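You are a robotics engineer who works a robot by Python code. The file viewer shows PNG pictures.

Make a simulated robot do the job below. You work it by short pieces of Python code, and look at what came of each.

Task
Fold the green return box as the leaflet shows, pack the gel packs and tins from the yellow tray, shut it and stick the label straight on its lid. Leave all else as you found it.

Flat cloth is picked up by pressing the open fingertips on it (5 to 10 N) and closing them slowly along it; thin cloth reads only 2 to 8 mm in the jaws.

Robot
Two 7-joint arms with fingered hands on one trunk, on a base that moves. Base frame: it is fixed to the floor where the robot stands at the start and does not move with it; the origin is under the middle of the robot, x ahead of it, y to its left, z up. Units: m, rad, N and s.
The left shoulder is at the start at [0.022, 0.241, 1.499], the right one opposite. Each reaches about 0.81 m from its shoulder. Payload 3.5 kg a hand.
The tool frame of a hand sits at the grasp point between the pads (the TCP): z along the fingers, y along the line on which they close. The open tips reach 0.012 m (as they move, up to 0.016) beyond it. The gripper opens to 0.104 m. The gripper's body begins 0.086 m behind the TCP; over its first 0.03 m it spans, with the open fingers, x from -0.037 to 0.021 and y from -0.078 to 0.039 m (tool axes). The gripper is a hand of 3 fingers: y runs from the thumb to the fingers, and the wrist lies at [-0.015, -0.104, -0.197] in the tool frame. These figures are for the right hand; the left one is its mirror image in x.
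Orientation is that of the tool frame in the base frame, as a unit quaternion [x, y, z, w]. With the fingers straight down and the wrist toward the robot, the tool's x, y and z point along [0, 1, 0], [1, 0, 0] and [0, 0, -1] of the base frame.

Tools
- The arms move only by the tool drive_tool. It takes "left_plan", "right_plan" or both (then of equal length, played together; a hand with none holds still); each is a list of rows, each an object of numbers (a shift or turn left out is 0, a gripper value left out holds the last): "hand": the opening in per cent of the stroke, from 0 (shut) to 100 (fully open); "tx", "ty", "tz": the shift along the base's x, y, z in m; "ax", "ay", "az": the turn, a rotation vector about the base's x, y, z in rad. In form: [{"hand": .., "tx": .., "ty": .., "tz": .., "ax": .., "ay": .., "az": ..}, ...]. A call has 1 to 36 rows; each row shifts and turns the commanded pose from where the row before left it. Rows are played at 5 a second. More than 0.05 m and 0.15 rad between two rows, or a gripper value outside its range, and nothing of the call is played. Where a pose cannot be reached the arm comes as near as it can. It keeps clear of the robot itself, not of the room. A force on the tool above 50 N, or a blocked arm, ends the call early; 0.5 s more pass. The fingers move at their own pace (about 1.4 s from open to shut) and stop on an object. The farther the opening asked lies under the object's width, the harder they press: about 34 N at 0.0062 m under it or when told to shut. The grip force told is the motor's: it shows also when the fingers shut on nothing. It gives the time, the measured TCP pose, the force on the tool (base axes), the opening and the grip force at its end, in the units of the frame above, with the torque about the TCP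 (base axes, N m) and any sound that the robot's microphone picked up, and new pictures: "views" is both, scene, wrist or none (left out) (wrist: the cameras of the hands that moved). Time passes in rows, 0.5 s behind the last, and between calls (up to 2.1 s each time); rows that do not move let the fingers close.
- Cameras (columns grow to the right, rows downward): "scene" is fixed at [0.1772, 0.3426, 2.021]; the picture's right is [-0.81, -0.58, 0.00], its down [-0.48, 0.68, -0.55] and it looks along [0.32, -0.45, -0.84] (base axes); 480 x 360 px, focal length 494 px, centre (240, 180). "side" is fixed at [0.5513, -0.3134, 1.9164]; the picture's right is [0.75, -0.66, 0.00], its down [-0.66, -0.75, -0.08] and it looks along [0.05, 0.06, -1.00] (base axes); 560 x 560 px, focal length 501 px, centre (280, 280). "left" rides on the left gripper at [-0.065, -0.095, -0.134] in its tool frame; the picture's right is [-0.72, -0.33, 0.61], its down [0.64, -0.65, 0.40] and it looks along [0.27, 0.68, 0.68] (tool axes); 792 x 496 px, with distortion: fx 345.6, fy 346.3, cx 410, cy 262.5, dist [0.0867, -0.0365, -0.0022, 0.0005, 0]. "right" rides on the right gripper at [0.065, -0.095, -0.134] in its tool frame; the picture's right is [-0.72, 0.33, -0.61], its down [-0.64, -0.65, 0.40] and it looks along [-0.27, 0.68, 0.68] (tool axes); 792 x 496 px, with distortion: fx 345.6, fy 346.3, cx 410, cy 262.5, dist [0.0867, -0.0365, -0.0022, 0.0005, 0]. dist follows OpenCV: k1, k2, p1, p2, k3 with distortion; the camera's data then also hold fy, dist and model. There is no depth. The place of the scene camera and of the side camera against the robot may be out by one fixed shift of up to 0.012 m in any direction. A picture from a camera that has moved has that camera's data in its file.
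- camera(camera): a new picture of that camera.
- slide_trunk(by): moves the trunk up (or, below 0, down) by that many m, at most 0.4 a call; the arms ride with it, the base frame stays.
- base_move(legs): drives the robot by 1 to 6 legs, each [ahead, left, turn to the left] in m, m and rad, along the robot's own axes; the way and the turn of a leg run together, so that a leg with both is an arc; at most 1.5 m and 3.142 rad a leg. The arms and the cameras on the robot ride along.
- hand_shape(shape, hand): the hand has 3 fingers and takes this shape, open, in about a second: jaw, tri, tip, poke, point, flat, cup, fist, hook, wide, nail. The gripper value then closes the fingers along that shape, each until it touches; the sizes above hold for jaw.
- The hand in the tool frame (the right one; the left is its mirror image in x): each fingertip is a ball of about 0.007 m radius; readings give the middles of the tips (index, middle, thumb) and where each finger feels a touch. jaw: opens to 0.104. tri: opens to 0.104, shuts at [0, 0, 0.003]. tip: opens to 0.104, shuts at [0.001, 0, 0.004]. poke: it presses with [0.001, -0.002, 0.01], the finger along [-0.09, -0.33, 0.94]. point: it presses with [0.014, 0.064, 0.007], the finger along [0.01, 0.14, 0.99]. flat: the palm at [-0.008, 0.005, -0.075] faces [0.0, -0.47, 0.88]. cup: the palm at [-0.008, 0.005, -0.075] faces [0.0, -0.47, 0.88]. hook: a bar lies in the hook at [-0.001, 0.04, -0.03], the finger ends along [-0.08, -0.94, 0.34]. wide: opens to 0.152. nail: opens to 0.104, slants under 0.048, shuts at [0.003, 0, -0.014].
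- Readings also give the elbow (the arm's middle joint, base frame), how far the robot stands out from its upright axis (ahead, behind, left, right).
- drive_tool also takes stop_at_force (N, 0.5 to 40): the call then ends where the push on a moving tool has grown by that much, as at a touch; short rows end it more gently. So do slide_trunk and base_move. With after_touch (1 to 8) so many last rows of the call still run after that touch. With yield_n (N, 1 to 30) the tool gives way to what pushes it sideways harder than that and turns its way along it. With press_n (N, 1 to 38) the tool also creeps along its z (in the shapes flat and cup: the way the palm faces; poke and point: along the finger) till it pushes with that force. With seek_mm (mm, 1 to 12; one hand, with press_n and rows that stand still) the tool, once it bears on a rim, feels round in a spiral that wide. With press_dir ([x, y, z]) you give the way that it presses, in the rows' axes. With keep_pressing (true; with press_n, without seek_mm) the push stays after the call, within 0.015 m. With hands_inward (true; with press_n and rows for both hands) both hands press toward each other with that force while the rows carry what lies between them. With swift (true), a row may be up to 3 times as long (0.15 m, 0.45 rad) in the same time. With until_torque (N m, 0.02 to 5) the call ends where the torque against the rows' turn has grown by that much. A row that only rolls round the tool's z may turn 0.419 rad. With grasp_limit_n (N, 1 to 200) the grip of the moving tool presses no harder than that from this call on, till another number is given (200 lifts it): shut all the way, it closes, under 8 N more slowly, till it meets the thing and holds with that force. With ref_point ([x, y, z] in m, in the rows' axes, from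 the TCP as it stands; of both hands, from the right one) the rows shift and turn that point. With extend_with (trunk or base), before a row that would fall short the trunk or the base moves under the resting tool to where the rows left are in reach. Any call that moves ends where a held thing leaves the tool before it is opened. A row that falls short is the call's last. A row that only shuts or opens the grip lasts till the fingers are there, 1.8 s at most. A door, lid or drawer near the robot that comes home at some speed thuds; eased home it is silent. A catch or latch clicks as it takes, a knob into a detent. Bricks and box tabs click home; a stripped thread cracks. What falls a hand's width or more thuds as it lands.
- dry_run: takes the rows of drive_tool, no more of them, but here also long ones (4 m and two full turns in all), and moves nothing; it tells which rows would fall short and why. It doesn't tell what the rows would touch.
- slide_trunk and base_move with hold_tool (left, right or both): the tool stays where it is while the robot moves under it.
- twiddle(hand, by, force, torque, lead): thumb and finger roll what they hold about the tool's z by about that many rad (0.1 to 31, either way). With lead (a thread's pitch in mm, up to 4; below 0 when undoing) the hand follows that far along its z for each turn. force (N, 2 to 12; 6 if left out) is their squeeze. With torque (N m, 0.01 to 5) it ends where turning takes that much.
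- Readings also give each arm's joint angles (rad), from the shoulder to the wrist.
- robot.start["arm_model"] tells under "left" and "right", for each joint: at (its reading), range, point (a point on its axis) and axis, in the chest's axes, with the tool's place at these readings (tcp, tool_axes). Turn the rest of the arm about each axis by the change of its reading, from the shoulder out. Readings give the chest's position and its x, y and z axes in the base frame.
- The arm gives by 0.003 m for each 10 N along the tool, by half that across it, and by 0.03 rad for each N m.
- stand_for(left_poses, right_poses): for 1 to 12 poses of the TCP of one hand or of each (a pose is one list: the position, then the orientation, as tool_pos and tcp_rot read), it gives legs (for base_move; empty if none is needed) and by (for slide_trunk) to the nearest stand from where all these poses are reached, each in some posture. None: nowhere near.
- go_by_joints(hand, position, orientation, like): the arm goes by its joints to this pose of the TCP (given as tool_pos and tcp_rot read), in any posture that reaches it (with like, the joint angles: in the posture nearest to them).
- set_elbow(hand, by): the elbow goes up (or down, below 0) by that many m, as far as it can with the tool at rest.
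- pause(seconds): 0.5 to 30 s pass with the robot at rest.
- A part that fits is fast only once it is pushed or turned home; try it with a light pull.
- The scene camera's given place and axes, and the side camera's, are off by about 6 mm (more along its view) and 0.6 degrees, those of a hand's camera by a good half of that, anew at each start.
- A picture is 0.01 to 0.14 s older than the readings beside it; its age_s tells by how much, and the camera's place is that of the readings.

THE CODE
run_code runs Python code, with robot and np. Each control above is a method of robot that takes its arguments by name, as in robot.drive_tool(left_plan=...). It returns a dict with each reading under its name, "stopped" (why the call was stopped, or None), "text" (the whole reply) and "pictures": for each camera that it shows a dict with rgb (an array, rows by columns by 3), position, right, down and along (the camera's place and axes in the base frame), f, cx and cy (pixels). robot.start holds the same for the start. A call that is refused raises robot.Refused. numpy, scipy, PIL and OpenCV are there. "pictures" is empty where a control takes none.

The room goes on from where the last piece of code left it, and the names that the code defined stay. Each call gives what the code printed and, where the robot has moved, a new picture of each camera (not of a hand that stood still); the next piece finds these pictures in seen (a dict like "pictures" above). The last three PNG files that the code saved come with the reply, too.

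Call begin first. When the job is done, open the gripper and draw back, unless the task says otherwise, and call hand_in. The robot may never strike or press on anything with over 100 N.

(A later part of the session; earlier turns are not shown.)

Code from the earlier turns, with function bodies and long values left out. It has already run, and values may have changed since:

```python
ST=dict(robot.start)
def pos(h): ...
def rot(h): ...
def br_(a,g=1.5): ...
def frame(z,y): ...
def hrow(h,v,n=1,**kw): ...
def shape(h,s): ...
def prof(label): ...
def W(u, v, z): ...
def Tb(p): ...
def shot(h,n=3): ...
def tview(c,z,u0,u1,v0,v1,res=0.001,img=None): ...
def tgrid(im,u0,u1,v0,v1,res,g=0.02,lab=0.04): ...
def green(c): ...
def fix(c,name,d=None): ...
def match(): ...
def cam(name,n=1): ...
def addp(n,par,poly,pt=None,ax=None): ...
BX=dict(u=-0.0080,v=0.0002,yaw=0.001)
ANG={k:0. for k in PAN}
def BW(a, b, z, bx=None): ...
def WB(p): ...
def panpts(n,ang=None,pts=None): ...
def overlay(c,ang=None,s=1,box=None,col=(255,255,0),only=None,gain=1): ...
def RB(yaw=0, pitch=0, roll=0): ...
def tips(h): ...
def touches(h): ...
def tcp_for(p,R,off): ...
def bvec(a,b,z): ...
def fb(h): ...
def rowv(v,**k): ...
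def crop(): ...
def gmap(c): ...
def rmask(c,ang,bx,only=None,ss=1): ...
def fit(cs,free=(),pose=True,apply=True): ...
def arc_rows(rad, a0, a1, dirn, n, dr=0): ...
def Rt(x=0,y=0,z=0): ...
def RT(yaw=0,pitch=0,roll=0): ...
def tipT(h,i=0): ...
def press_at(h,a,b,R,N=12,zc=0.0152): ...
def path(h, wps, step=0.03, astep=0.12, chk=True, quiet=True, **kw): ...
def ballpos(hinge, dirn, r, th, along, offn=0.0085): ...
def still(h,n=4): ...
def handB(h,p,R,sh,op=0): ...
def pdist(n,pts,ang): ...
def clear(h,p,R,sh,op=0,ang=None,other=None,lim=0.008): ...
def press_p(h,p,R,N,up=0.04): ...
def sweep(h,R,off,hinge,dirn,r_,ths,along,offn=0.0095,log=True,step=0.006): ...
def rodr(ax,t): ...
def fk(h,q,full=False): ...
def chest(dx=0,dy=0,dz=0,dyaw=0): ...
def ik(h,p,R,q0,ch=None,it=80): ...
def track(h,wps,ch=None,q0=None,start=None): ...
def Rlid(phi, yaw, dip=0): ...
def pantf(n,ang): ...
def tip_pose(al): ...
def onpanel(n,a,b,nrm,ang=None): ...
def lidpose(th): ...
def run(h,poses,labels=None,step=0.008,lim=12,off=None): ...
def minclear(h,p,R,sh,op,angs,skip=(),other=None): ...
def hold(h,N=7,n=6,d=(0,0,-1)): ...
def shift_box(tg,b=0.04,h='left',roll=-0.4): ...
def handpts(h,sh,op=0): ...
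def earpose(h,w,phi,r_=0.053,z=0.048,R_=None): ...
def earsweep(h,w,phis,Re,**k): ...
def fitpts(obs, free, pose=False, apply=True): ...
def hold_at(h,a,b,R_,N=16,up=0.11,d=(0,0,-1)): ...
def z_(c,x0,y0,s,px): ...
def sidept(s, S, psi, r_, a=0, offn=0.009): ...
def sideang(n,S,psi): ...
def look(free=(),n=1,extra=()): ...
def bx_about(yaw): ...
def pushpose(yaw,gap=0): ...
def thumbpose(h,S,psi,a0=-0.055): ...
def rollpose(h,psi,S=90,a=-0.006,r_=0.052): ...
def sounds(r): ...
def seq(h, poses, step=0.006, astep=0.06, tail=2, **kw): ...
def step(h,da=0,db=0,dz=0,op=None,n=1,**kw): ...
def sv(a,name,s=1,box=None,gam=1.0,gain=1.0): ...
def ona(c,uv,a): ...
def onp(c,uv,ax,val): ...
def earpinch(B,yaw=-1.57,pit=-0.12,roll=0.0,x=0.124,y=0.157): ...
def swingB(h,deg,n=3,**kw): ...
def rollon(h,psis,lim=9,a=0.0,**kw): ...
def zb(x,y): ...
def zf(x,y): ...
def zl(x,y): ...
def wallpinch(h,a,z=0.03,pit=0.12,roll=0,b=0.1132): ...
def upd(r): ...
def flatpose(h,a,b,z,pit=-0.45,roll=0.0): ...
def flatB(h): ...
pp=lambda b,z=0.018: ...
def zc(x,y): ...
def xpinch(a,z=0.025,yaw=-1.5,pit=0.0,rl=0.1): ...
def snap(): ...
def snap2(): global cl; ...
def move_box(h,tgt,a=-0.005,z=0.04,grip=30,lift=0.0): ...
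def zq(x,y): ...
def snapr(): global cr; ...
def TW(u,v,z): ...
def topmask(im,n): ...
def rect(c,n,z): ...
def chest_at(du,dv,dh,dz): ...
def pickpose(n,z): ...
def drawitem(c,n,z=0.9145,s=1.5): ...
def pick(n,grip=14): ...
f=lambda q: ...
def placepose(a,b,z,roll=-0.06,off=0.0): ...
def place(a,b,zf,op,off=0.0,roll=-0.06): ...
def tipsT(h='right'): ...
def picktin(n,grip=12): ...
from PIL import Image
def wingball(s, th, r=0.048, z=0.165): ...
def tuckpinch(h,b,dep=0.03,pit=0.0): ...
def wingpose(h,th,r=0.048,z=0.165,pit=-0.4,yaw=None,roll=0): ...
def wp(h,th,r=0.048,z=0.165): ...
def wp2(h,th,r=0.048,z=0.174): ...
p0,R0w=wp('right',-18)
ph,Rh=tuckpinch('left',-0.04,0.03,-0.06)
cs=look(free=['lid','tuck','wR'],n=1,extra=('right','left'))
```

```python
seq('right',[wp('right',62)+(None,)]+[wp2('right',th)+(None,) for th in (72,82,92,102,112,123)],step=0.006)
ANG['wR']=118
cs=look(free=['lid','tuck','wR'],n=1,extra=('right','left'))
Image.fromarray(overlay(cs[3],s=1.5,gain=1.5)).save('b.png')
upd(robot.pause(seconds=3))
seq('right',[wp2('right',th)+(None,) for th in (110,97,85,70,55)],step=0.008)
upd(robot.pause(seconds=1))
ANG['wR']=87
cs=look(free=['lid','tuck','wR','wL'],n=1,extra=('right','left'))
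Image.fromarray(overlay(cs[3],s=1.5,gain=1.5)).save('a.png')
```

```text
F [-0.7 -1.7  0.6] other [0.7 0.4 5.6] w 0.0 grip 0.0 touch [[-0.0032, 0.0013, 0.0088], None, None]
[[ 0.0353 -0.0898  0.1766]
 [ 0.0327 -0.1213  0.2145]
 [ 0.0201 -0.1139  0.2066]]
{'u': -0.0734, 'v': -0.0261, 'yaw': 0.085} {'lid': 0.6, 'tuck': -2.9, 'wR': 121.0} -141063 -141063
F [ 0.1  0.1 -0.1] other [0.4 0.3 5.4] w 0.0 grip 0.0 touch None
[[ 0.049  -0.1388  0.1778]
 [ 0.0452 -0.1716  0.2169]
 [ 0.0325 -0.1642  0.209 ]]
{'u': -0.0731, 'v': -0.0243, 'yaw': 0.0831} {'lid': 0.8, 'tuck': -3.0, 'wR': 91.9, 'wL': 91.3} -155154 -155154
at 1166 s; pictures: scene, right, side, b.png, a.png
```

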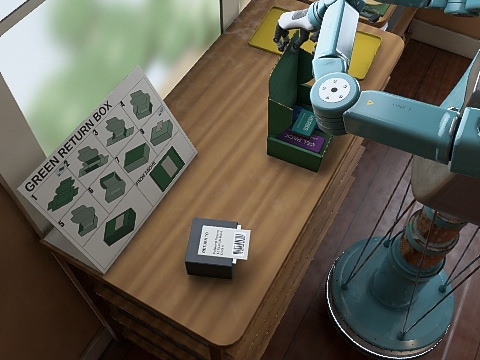

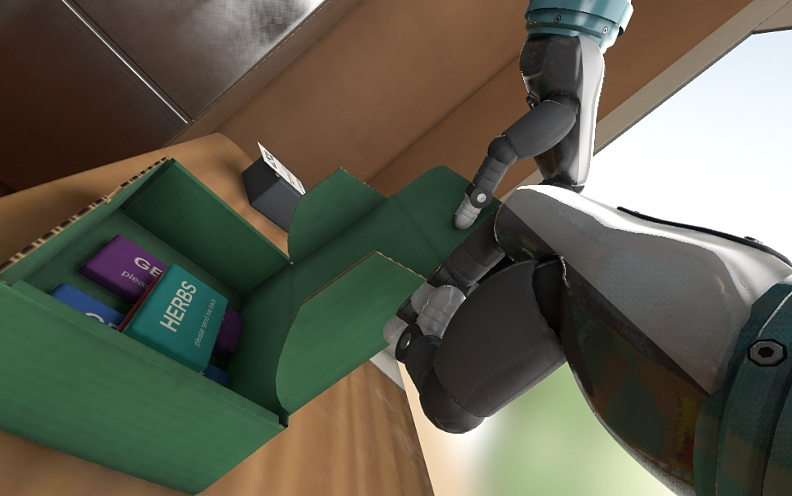

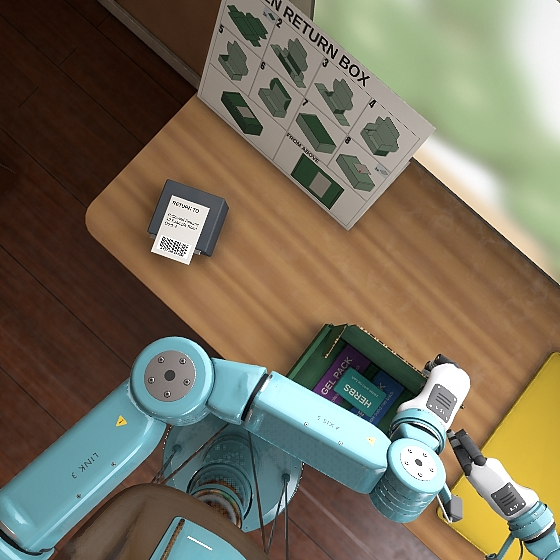

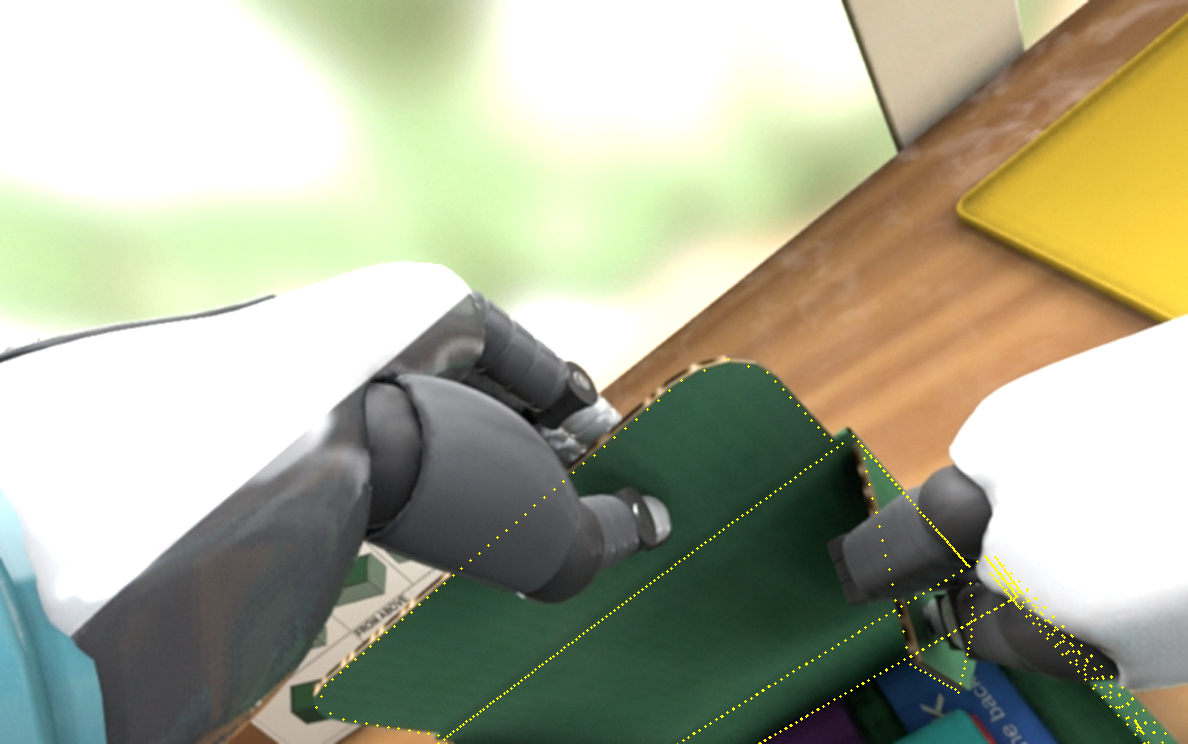

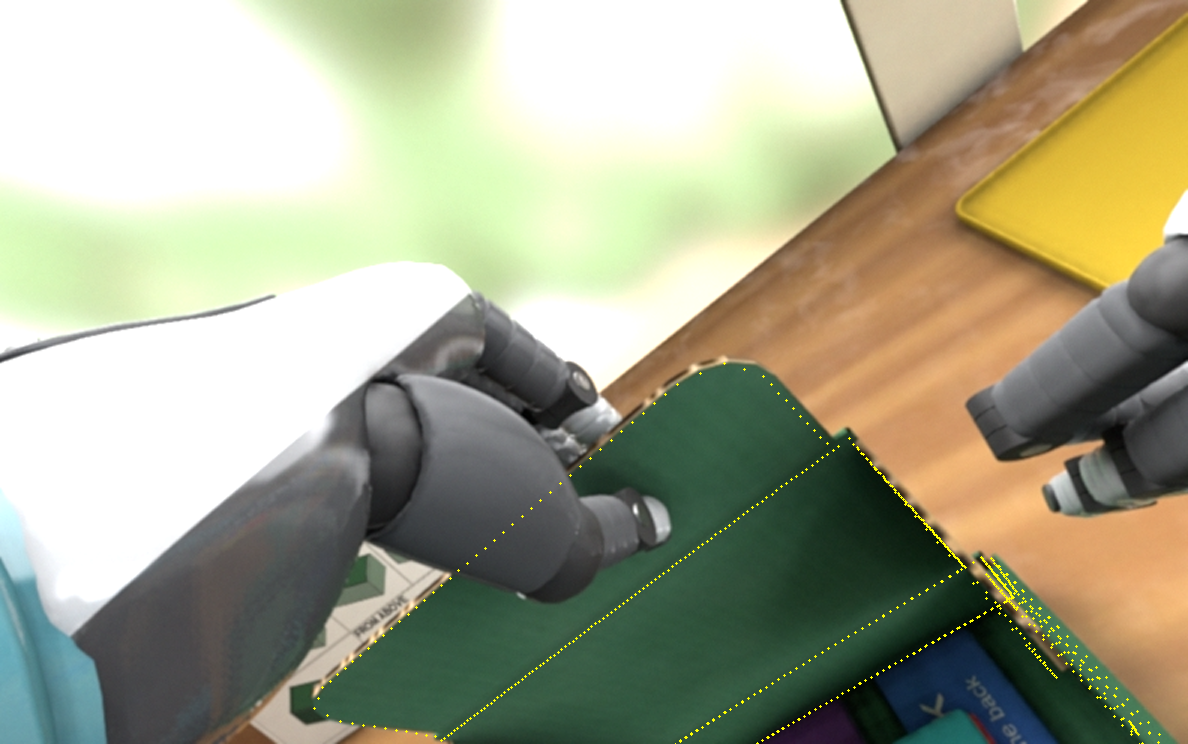

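```python
path('right',[(pos('right')+bvec(0,-0.07,0.0),None)])
def tuckpose(h,phi,th,r,b,pitmax=1.2):
    A=dict(ANG,lid=180-phi-ANG['B'],tuck=th)
    q=panpts('tuck',A,[(0.289+r,b)])[0]
    pit=-min(np.radians(th-(phi-90))+0.06,pitmax)
    R_=RB(0,pit,0)
    return tcp_for(BW(*q),R_,[0,0,0.0035]),R_,A
t=tips('left'); c=(t[:2].mean(0)+t[2])/2; print(c,panpts('tuck',None,[(0.289,0),(0.289+0.0335,0)]))
phi0=180-ANG['B']-ANG['lid']; print(phi0)
TP=[(phi0,5),(96,15),(99,28),(102,42),(104,56),(105,70),(105,85),(105,103)]
for phi,th in TP:
    p,R_,A=tuckpose('left',phi,th,0.0335,-0.038)
    print(phi,th,WB(p).round(3),clear('left',p,R_,'jaw',0,A,handB('right',pos('right'),rot('right'),'poke',0)))
track('left',[tuckpose('left',phi,th,0.0335,-0.038)[:2] for phi,th in TP])
```

```text
[ 0.0853 -0.0396  0.249 ] [[0.0844 0.     0.2162]
 [0.0877 0.     0.2496]]
92.51978945348677
92.51978945348677 5 [ 0.083 -0.038  0.253] ['mid2-tuck -4.5']
96 15 [ 0.087 -0.038  0.252] ['mid2-tuck -4.5']
99 28 [ 0.088 -0.038  0.25 ] ['mid2-tuck -4.5']
102 42 [ 0.09  -0.038  0.245] ['mid2-tuck -4.5']
104 56 [ 0.088 -0.038  0.239] ['mid2-tuck -4.5']
105 70 [ 0.085 -0.038  0.232] ['mid2-tuck -4.5']
105 85 [ 0.081 -0.038  0.224] ['mid2-tuck -4.5']
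105 103 [ 0.079 -0.038  0.214] ['mid2-tuck -4.9']
  err 0.000 [ 1.38  0.01 -1.42  1.46  0.59 -1.57  1.4 ] elbow [-0.2   0.21  1.31]
  err 0.000 [ 1.37  0.03 -1.48  1.52  0.47 -1.56  1.47] elbow [-0.2   0.22  1.31]
  err 0.000 [ 1.35  0.04 -1.58  1.6   0.28 -1.58  1.58] elbow [-0.2   0.22  1.3 ]
  err 0.000 [ 1.32  0.03 -1.69  1.63  0.06 -1.61  1.7 ] elbow [-0.2   0.22  1.29]
  err 0.000 [ 1.29  0.01 -1.83  1.61 -0.17 -1.67  1.82] elbow [-0.21  0.21  1.28]
  err 0.000 [ 1.23 -0.04 -1.97  1.51 -0.41 -1.75  1.94] elbow [-0.22  0.2   1.26]
  err 0.000 [ 1.17 -0.1  -2.07  1.37 -0.57 -1.81  2.03] elbow [-0.23  0.18  1.24]
  err 0.000 [ 1.15 -0.11 -2.08  1.34 -0.58 -1.81  2.04] elbow [-0.23  0.18  1.23]
at 1168 s; pictures: scene, right, side
```

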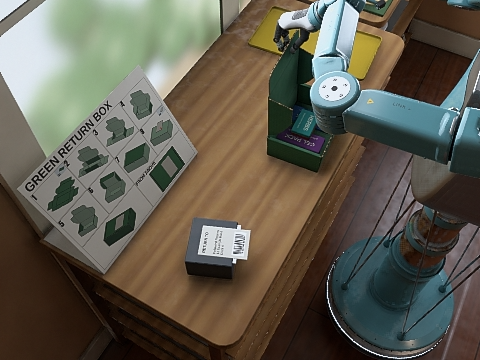

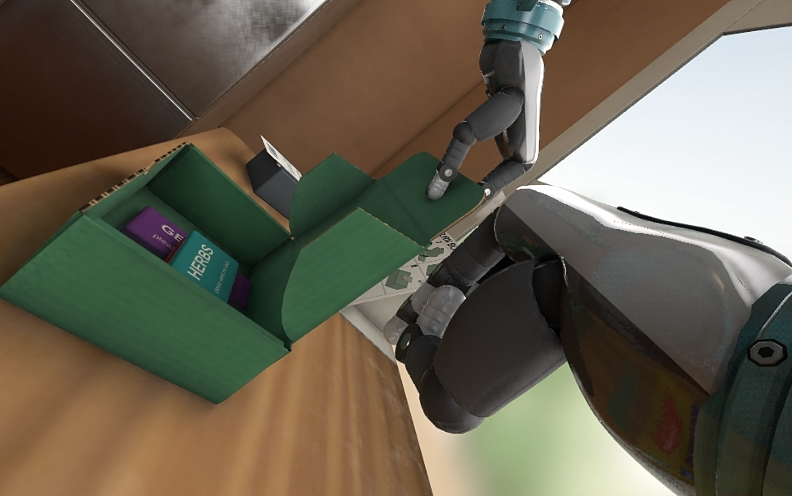

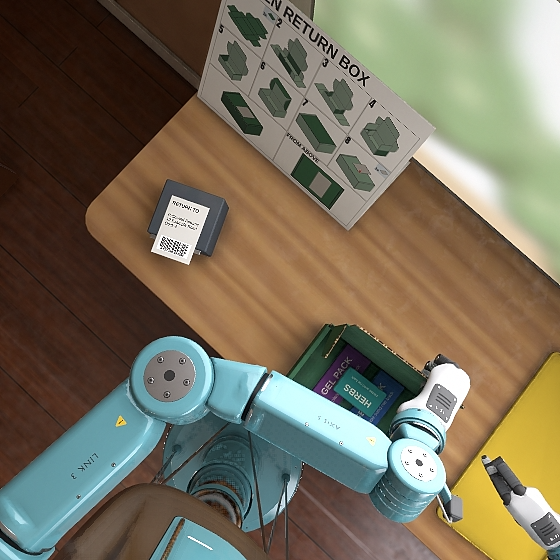

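```python
seq('left',[tuckpose('left',phi,th,0.0335,-0.039)[:2]+(None,) for phi,th in TP[:4]],step=0.004,astep=0.06)
print(ST['left_wrist_torque'])
ANG['lid']=180-102-ANG['B']; ANG['tuck']=42
cs=look(free=['lid','tuck'],n=1,extra=('right',))
Image.fromarray(overlay(cs[2],s=1.5,gain=1.3)).save('a.png')
```

```text
F [-0.3 -0.7 12.9] other [ 0.1 -0.4 -0.2] w 0.0 grip 29.7 touch [[-0.0056, 0.0011, 0.0011], [0.0115, 0.001, 0.0018], [-0.0012, -0.0016, 0.0026]]
[[ 0.0949 -0.0452  0.2501]
 [ 0.0955 -0.0289  0.2494]
 [ 0.0844 -0.0414  0.2446]]
[-0.01, 0.19, -0.08]
{'u': -0.0715, 'v': -0.0256, 'yaw': 0.0693} {'lid': -3.8, 'tuck': 21.7} -66320 -66320
at 1170 s; pictures: scene, left, side, a.png
```

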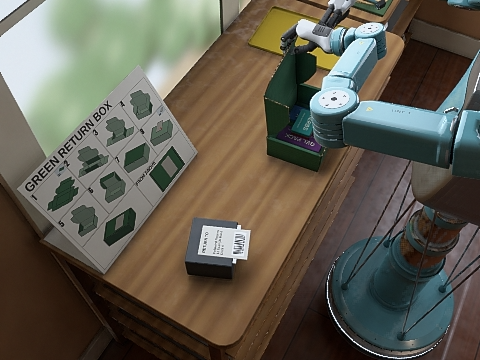

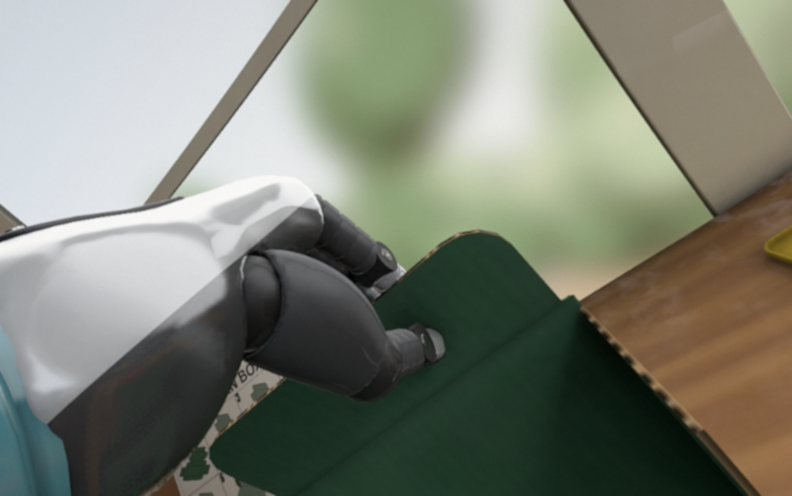

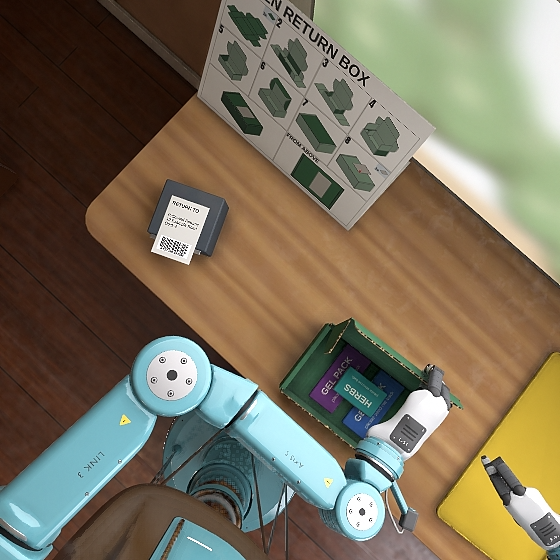

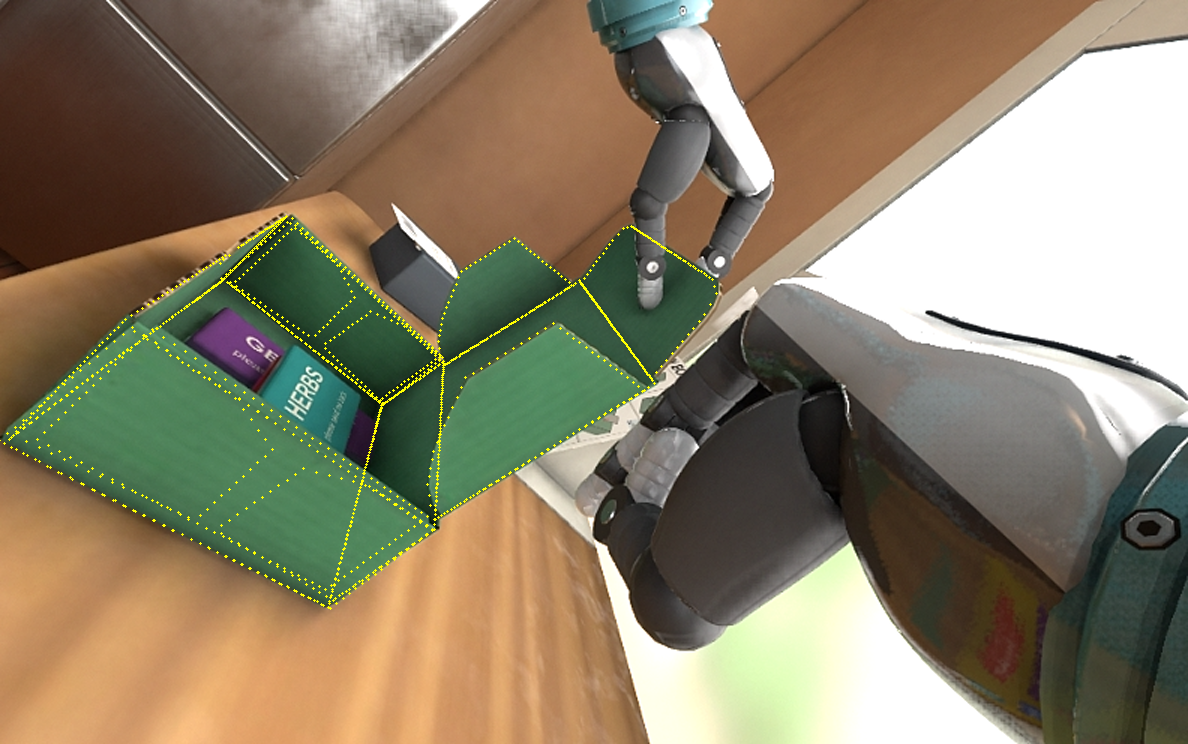

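```python
seq('left',[tuckpose('left',phi,th,0.0335,-0.039)[:2]+(None,) for phi,th in [(103,50),(104,60),(105,72)]],step=0.003,astep=0.06)
print(ST['left_wrist_torque'])
ANG['lid']=180-105-ANG['B']; ANG['tuck']=72
cs=look(free=['lid','tuck'],n=1,extra=('right',))
Image.fromarray(overlay(cs[2],s=1.5,gain=1.3)).save('a.png')
```

```text
F [ 0.6  0.2 12.1] other [-0.2  0.   0.2] w 0.0 grip 30.1 touch [[-0.0052, 0.0031, 0.004], [0.0111, 0.0019, 0.0038], [-0.0005, -0.0004, 0.0005]]
[[ 0.0914 -0.043   0.2335]
 [ 0.0933 -0.0276  0.2336]
 [ 0.0831 -0.0384  0.2256]]
[0.07, -0.14, -0.01]
{'u': -0.0672, 'v': -0.0195, 'yaw': 0.0535} {'lid': -10.4, 'tuck': 71.8} -61542 -61542
at 1173 s; pictures: scene, left, side, a.png
```

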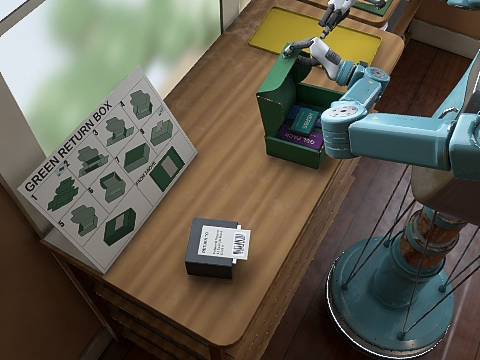

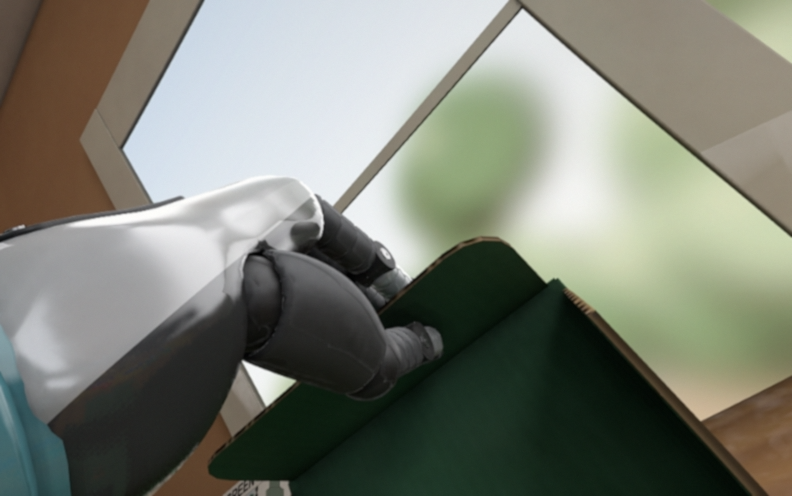

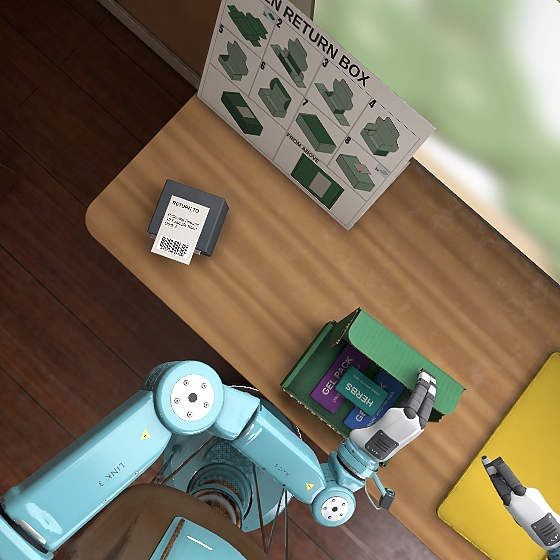

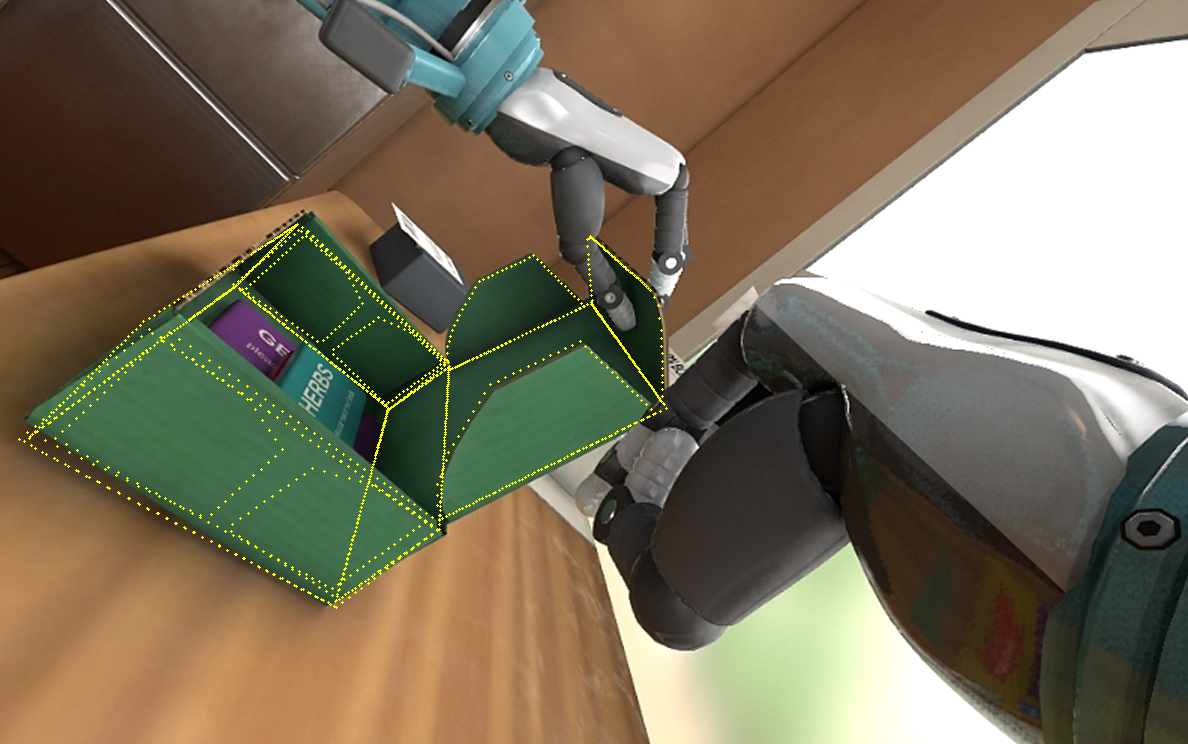

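```python
hrow('left',0,n=2,grasp_limit_n=16)
print(fb('left').round(1),ST['left_wrist_torque'],ST['left_grasp_force'])
BX.update(u=-0.0705,v=-0.024,yaw=0.06)
seq('left',[tuckpose('left',phi,th,0.0335,-0.038,1.3)[:2]+(None,) for phi,th in [(101,74),(99,82)]],step=0.003,astep=0.06)
print(ST['left_wrist_torque'],ST['left_joint angles'])
ANG['lid']=180-99-ANG['B']; ANG['tuck']=82
cs=look(free=['lid','tuck'],n=1,extra=('right',))
Image.fromarray(overlay(cs[2],s=1.5,gain=1.3)).save('a.png')
```

```text
[ 0.6  0.8 10.5] [0.04, -0.14, 0.02] 16.7
F [-0.9 -0.1  8.1] other [0.4 0.2 0. ] w 0.0 grip 16.1 touch [[-0.004, 0.0017, 0.0037], [0.0105, 0.0012, 0.0053], [0.0, -0.001, 0.0022]]
[[ 0.0719 -0.044   0.2298]
 [ 0.0721 -0.0273  0.2295]
 [ 0.0663 -0.0398  0.2185]]
[0.1, -0.07, 0.03] [0.955, -0.038, -1.866, 1.33, -0.953, -1.702, 1.899]
{'u': -0.0726, 'v': -0.0235, 'yaw': 0.0609} {'lid': -6.5, 'tuck': 84.0} -65539 -65539
at 1176 s; pictures: scene, left, side, a.png
```

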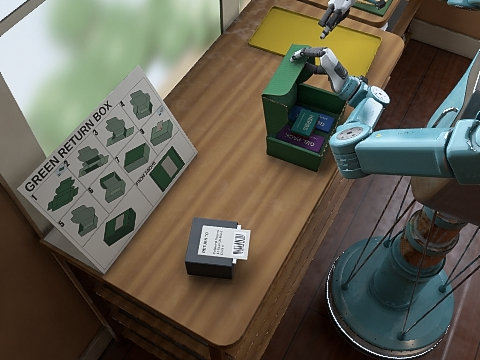

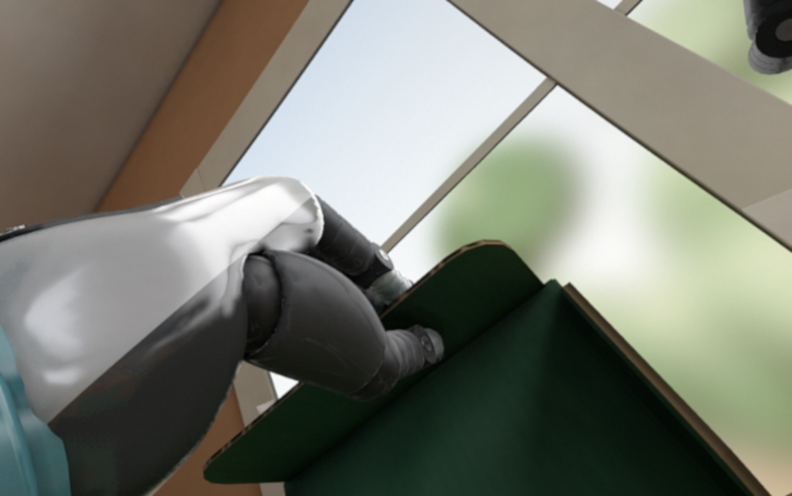

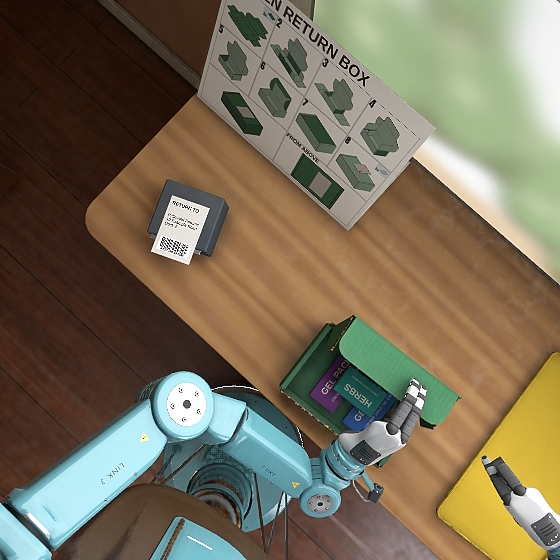

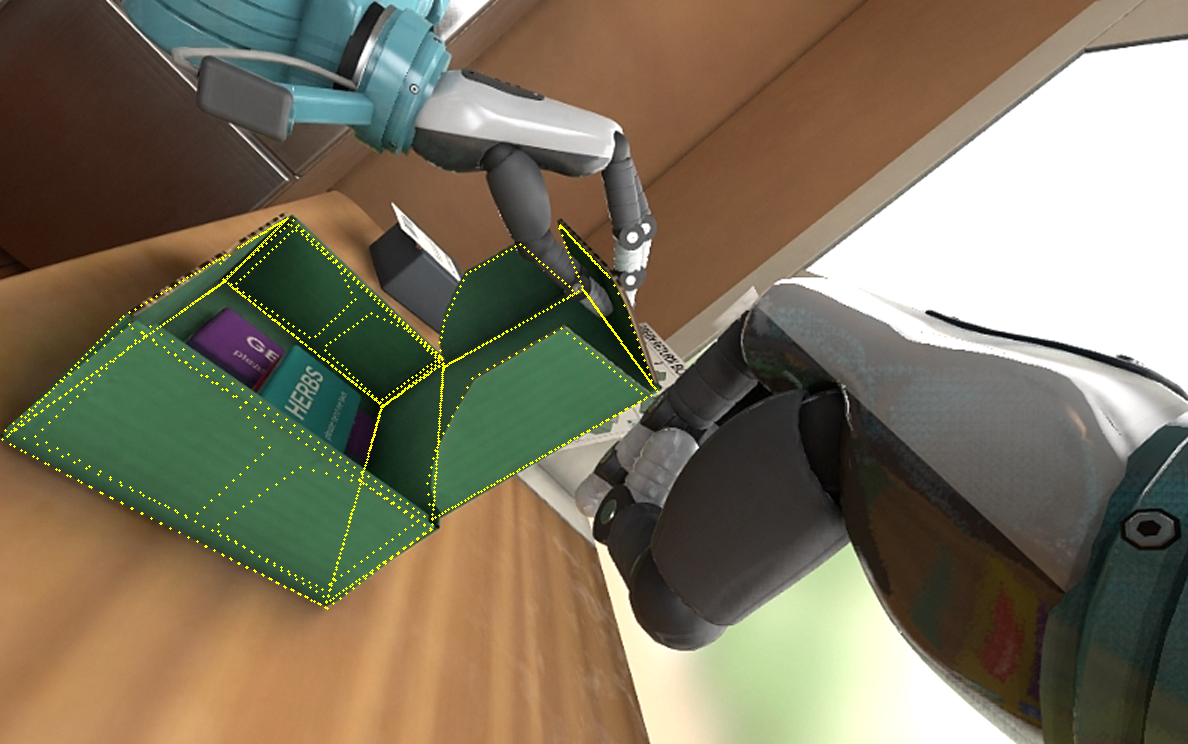

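```python
seq('left',[tuckpose('left',phi,th,0.0335,-0.038,1.38)[:2]+(None,) for phi,th in [(99,92),(99,101)]],step=0.003,astep=0.06)
print(ST['left_wrist_torque'],ST['left_joint angles'])
ANG['lid']=180-99-ANG['B']; ANG['tuck']=101
cs=look(free=['lid','tuck'],n=1,extra=('right',))
Image.fromarray(overlay(cs[2],s=1.5,gain=1.3)).save('a.png')
```

```text
F [-0.6 -2.7  9.6] other [-0.1 -0.2  0.2] w 0.0006 grip 16.2 touch [[-0.0063, 0.0016, 0.0047], [0.0105, 0.0025, 0.006], [-0.001, -0.0016, -0.0001]]
[[ 0.0676 -0.0442  0.2193]
 [ 0.0694 -0.0275  0.2201]
 [ 0.0639 -0.04    0.2067]]
[0.06, -0.11, 0.05] [0.827, -0.045, -1.773, 1.21, -1.182, -1.642, 1.936]
{'u': -0.0737, 'v': -0.0244, 'yaw': 0.067} {'lid': -5.4, 'tuck': 96.1} -63585 -63585
at 1177 s; pictures: scene, left, side, a.png
```

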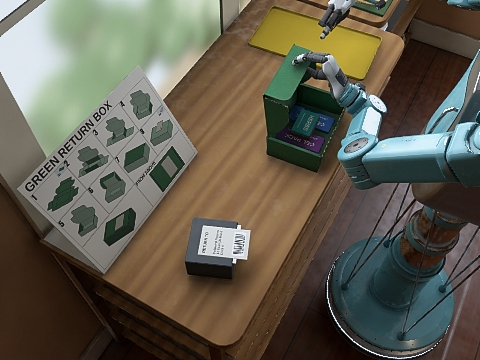

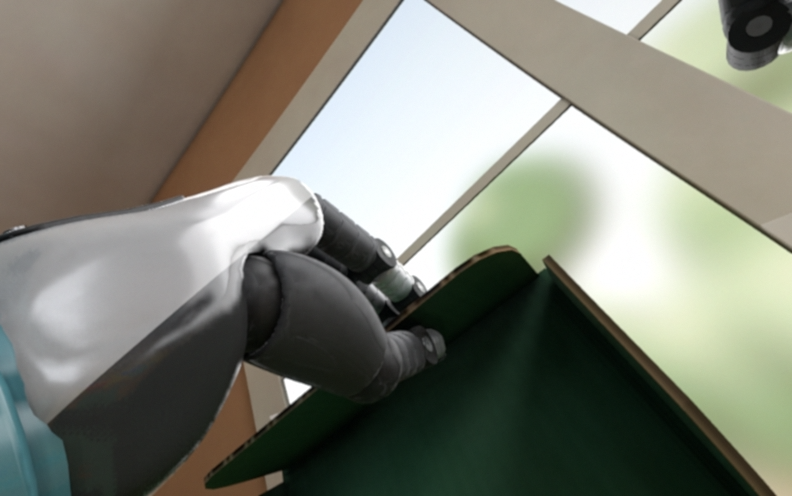

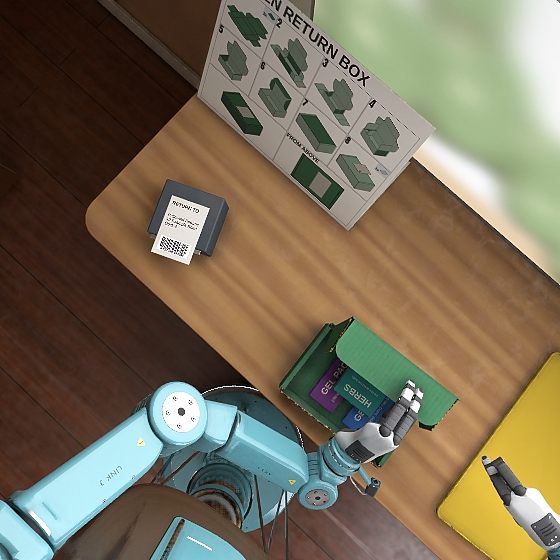

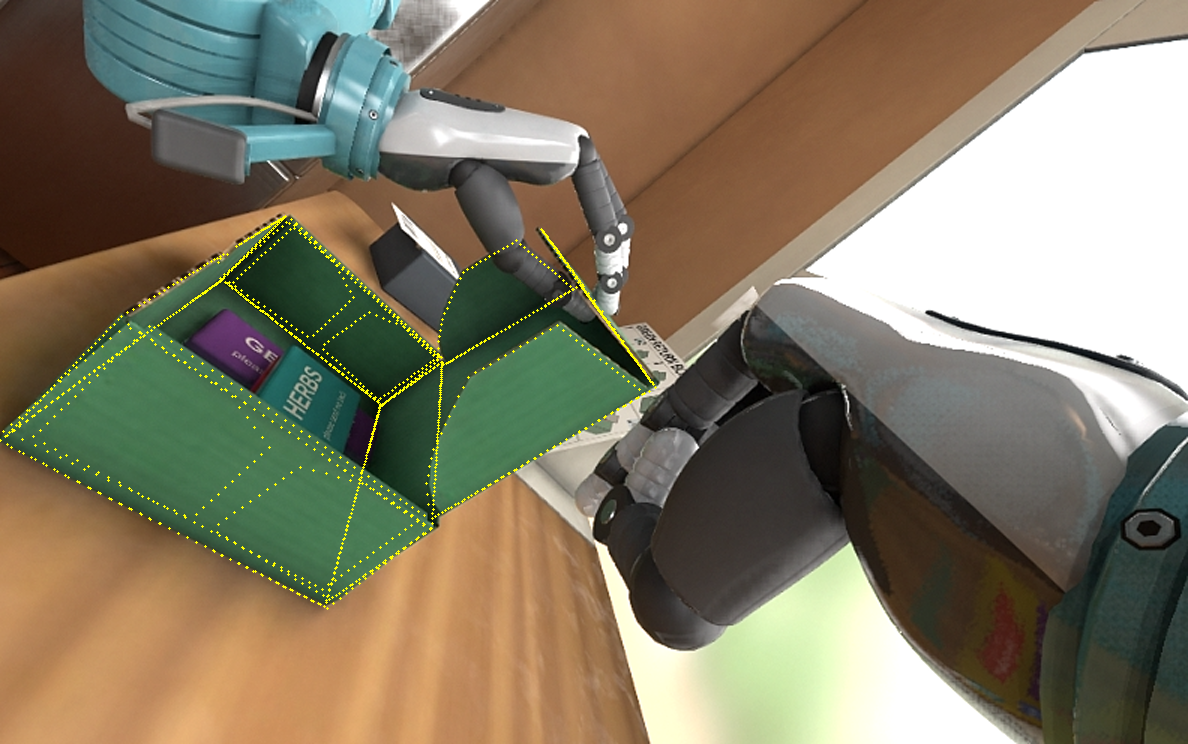

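```python
step('left',da=0.001,db=0.002,dz=-0.004,n=2)
cs=look(free=['lid','tuck'],n=1,extra=('right',))
seq('left',[tuckpose('left',phi,th,0.0335,-0.038,1.38)[:2]+(None,) for phi,th in [(97,88),(95,75)]],step=0.004,astep=0.08)
hrow('left',35,n=2,grasp_limit_n=200)
print(tips('left'),fb('left').round(1))
ANG['lid']=0; ANG['tuck']=70
cs=look(free=['lid','tuck'],n=1,extra=('right',))
Image.fromarray(overlay(cs[2],s=1.5,gain=1.3)).save('a.png')
```

```text
F [-0.2 -4.8 10.9] oth [0.7 0.  0.1] w 0.0011 g 15.8 fing [ 0.0694 -0.0352  0.2186] thumb [ 0.0643 -0.0381  0.2054]  
{'u': -0.0734, 'v': -0.0243, 'yaw': 0.0636} {'lid': -5.7, 'tuck': 102.0} -63410 -63410
F [ 0.1 -1.3  3.4] other [ 0.2 -0.3  0.2] w 0.0 grip 16.1 touch [[-0.0047, 0.0017, 0.0047], [0.0109, 0.0021, 0.0052], [-0.0008, -0.0007, 0.0008]]
[[ 0.0627 -0.0406  0.228 ]
 [ 0.0644 -0.0249  0.2286]
 [ 0.058  -0.036   0.2171]]
[[ 0.0713 -0.0409  0.2465]
 [ 0.071  -0.0233  0.2454]
 [ 0.054  -0.0347  0.1964]] [-0.2 -0.3  1.7]
{'u': -0.0721, 'v': -0.0226, 'yaw': 0.0737} {'lid': -2.6, 'tuck': 69.9} -64941 -64941
at 1181 s; pictures: scene, left, side, a.png
```

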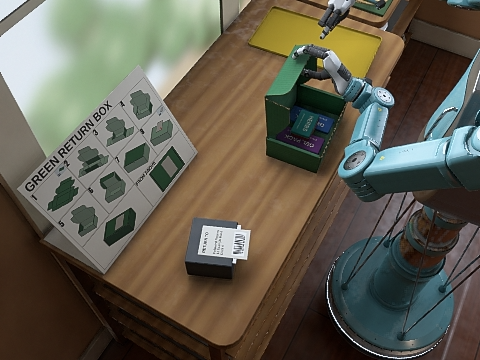

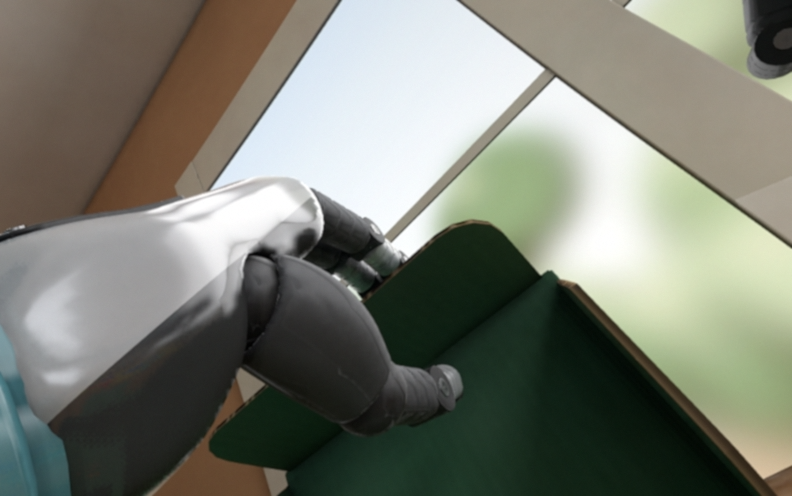

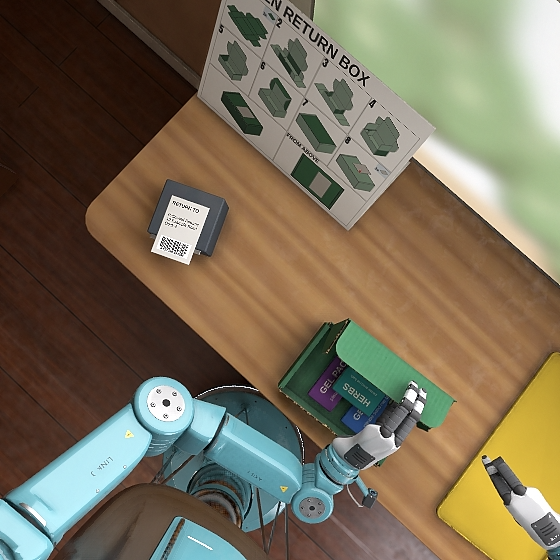

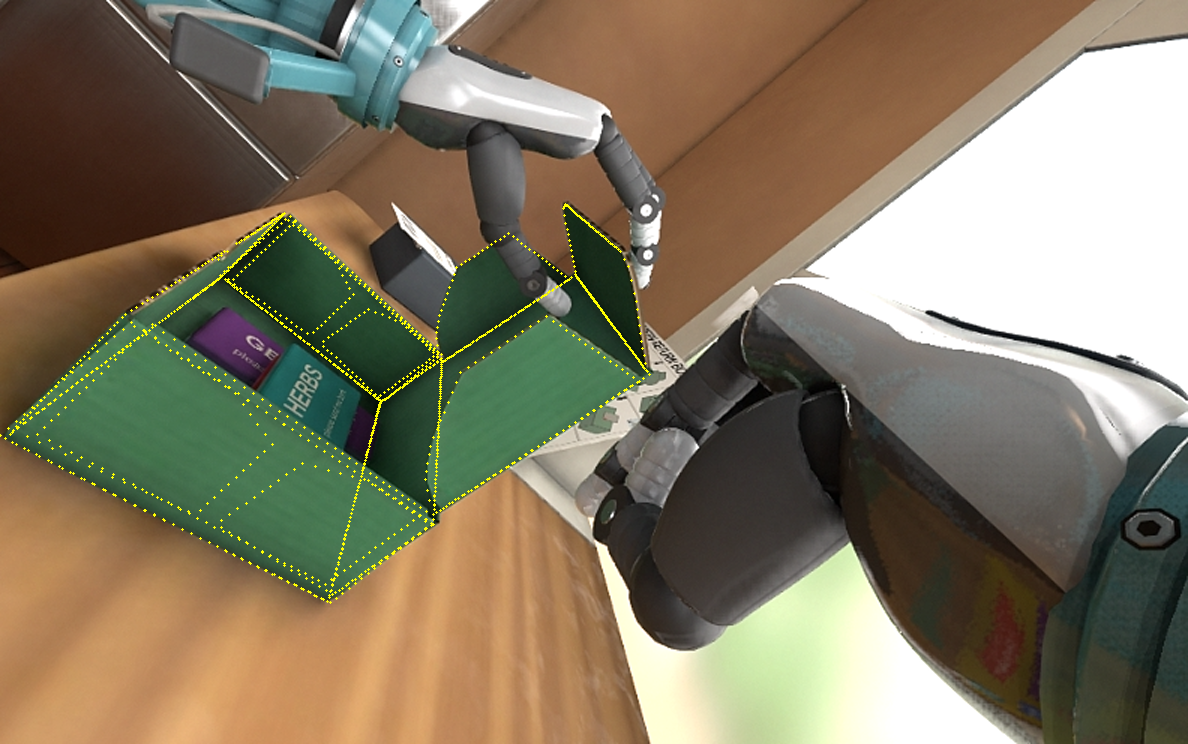

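```python
p=pos('left')
W_=[(p+bvec(0,0,0.010),None),(p+bvec(-0.055,0,0.042),RB(0,-1.0)),(p+bvec(-0.075,0.03,0.07),RB(-0.1,-0.7)),(BW(-0.04,0.18,0.27),RB(-0.8,-0.3))]
for q,R_ in W_: print(clear('left',q,R_ or rot('left'),'jaw',35))
path('left',W_,step=0.015)
ANG['tuck']=65
cs=look(free=['B','lid','tuck','wL','wR'],n=2,extra=('right','left'))
Image.fromarray(overlay(cs[2],s=1.5,gain=1.3)).save('a.png')
```

```text
[]
[]
[]
[]
{'u': -0.0725, 'v': -0.0238, 'yaw': 0.0767} {'B': 86.4, 'lid': -2.4, 'tuck': 70.4, 'wL': 92.4, 'wR': 91.5} -111026 -111026
at 1186 s; pictures: scene, left, side, a.png
```

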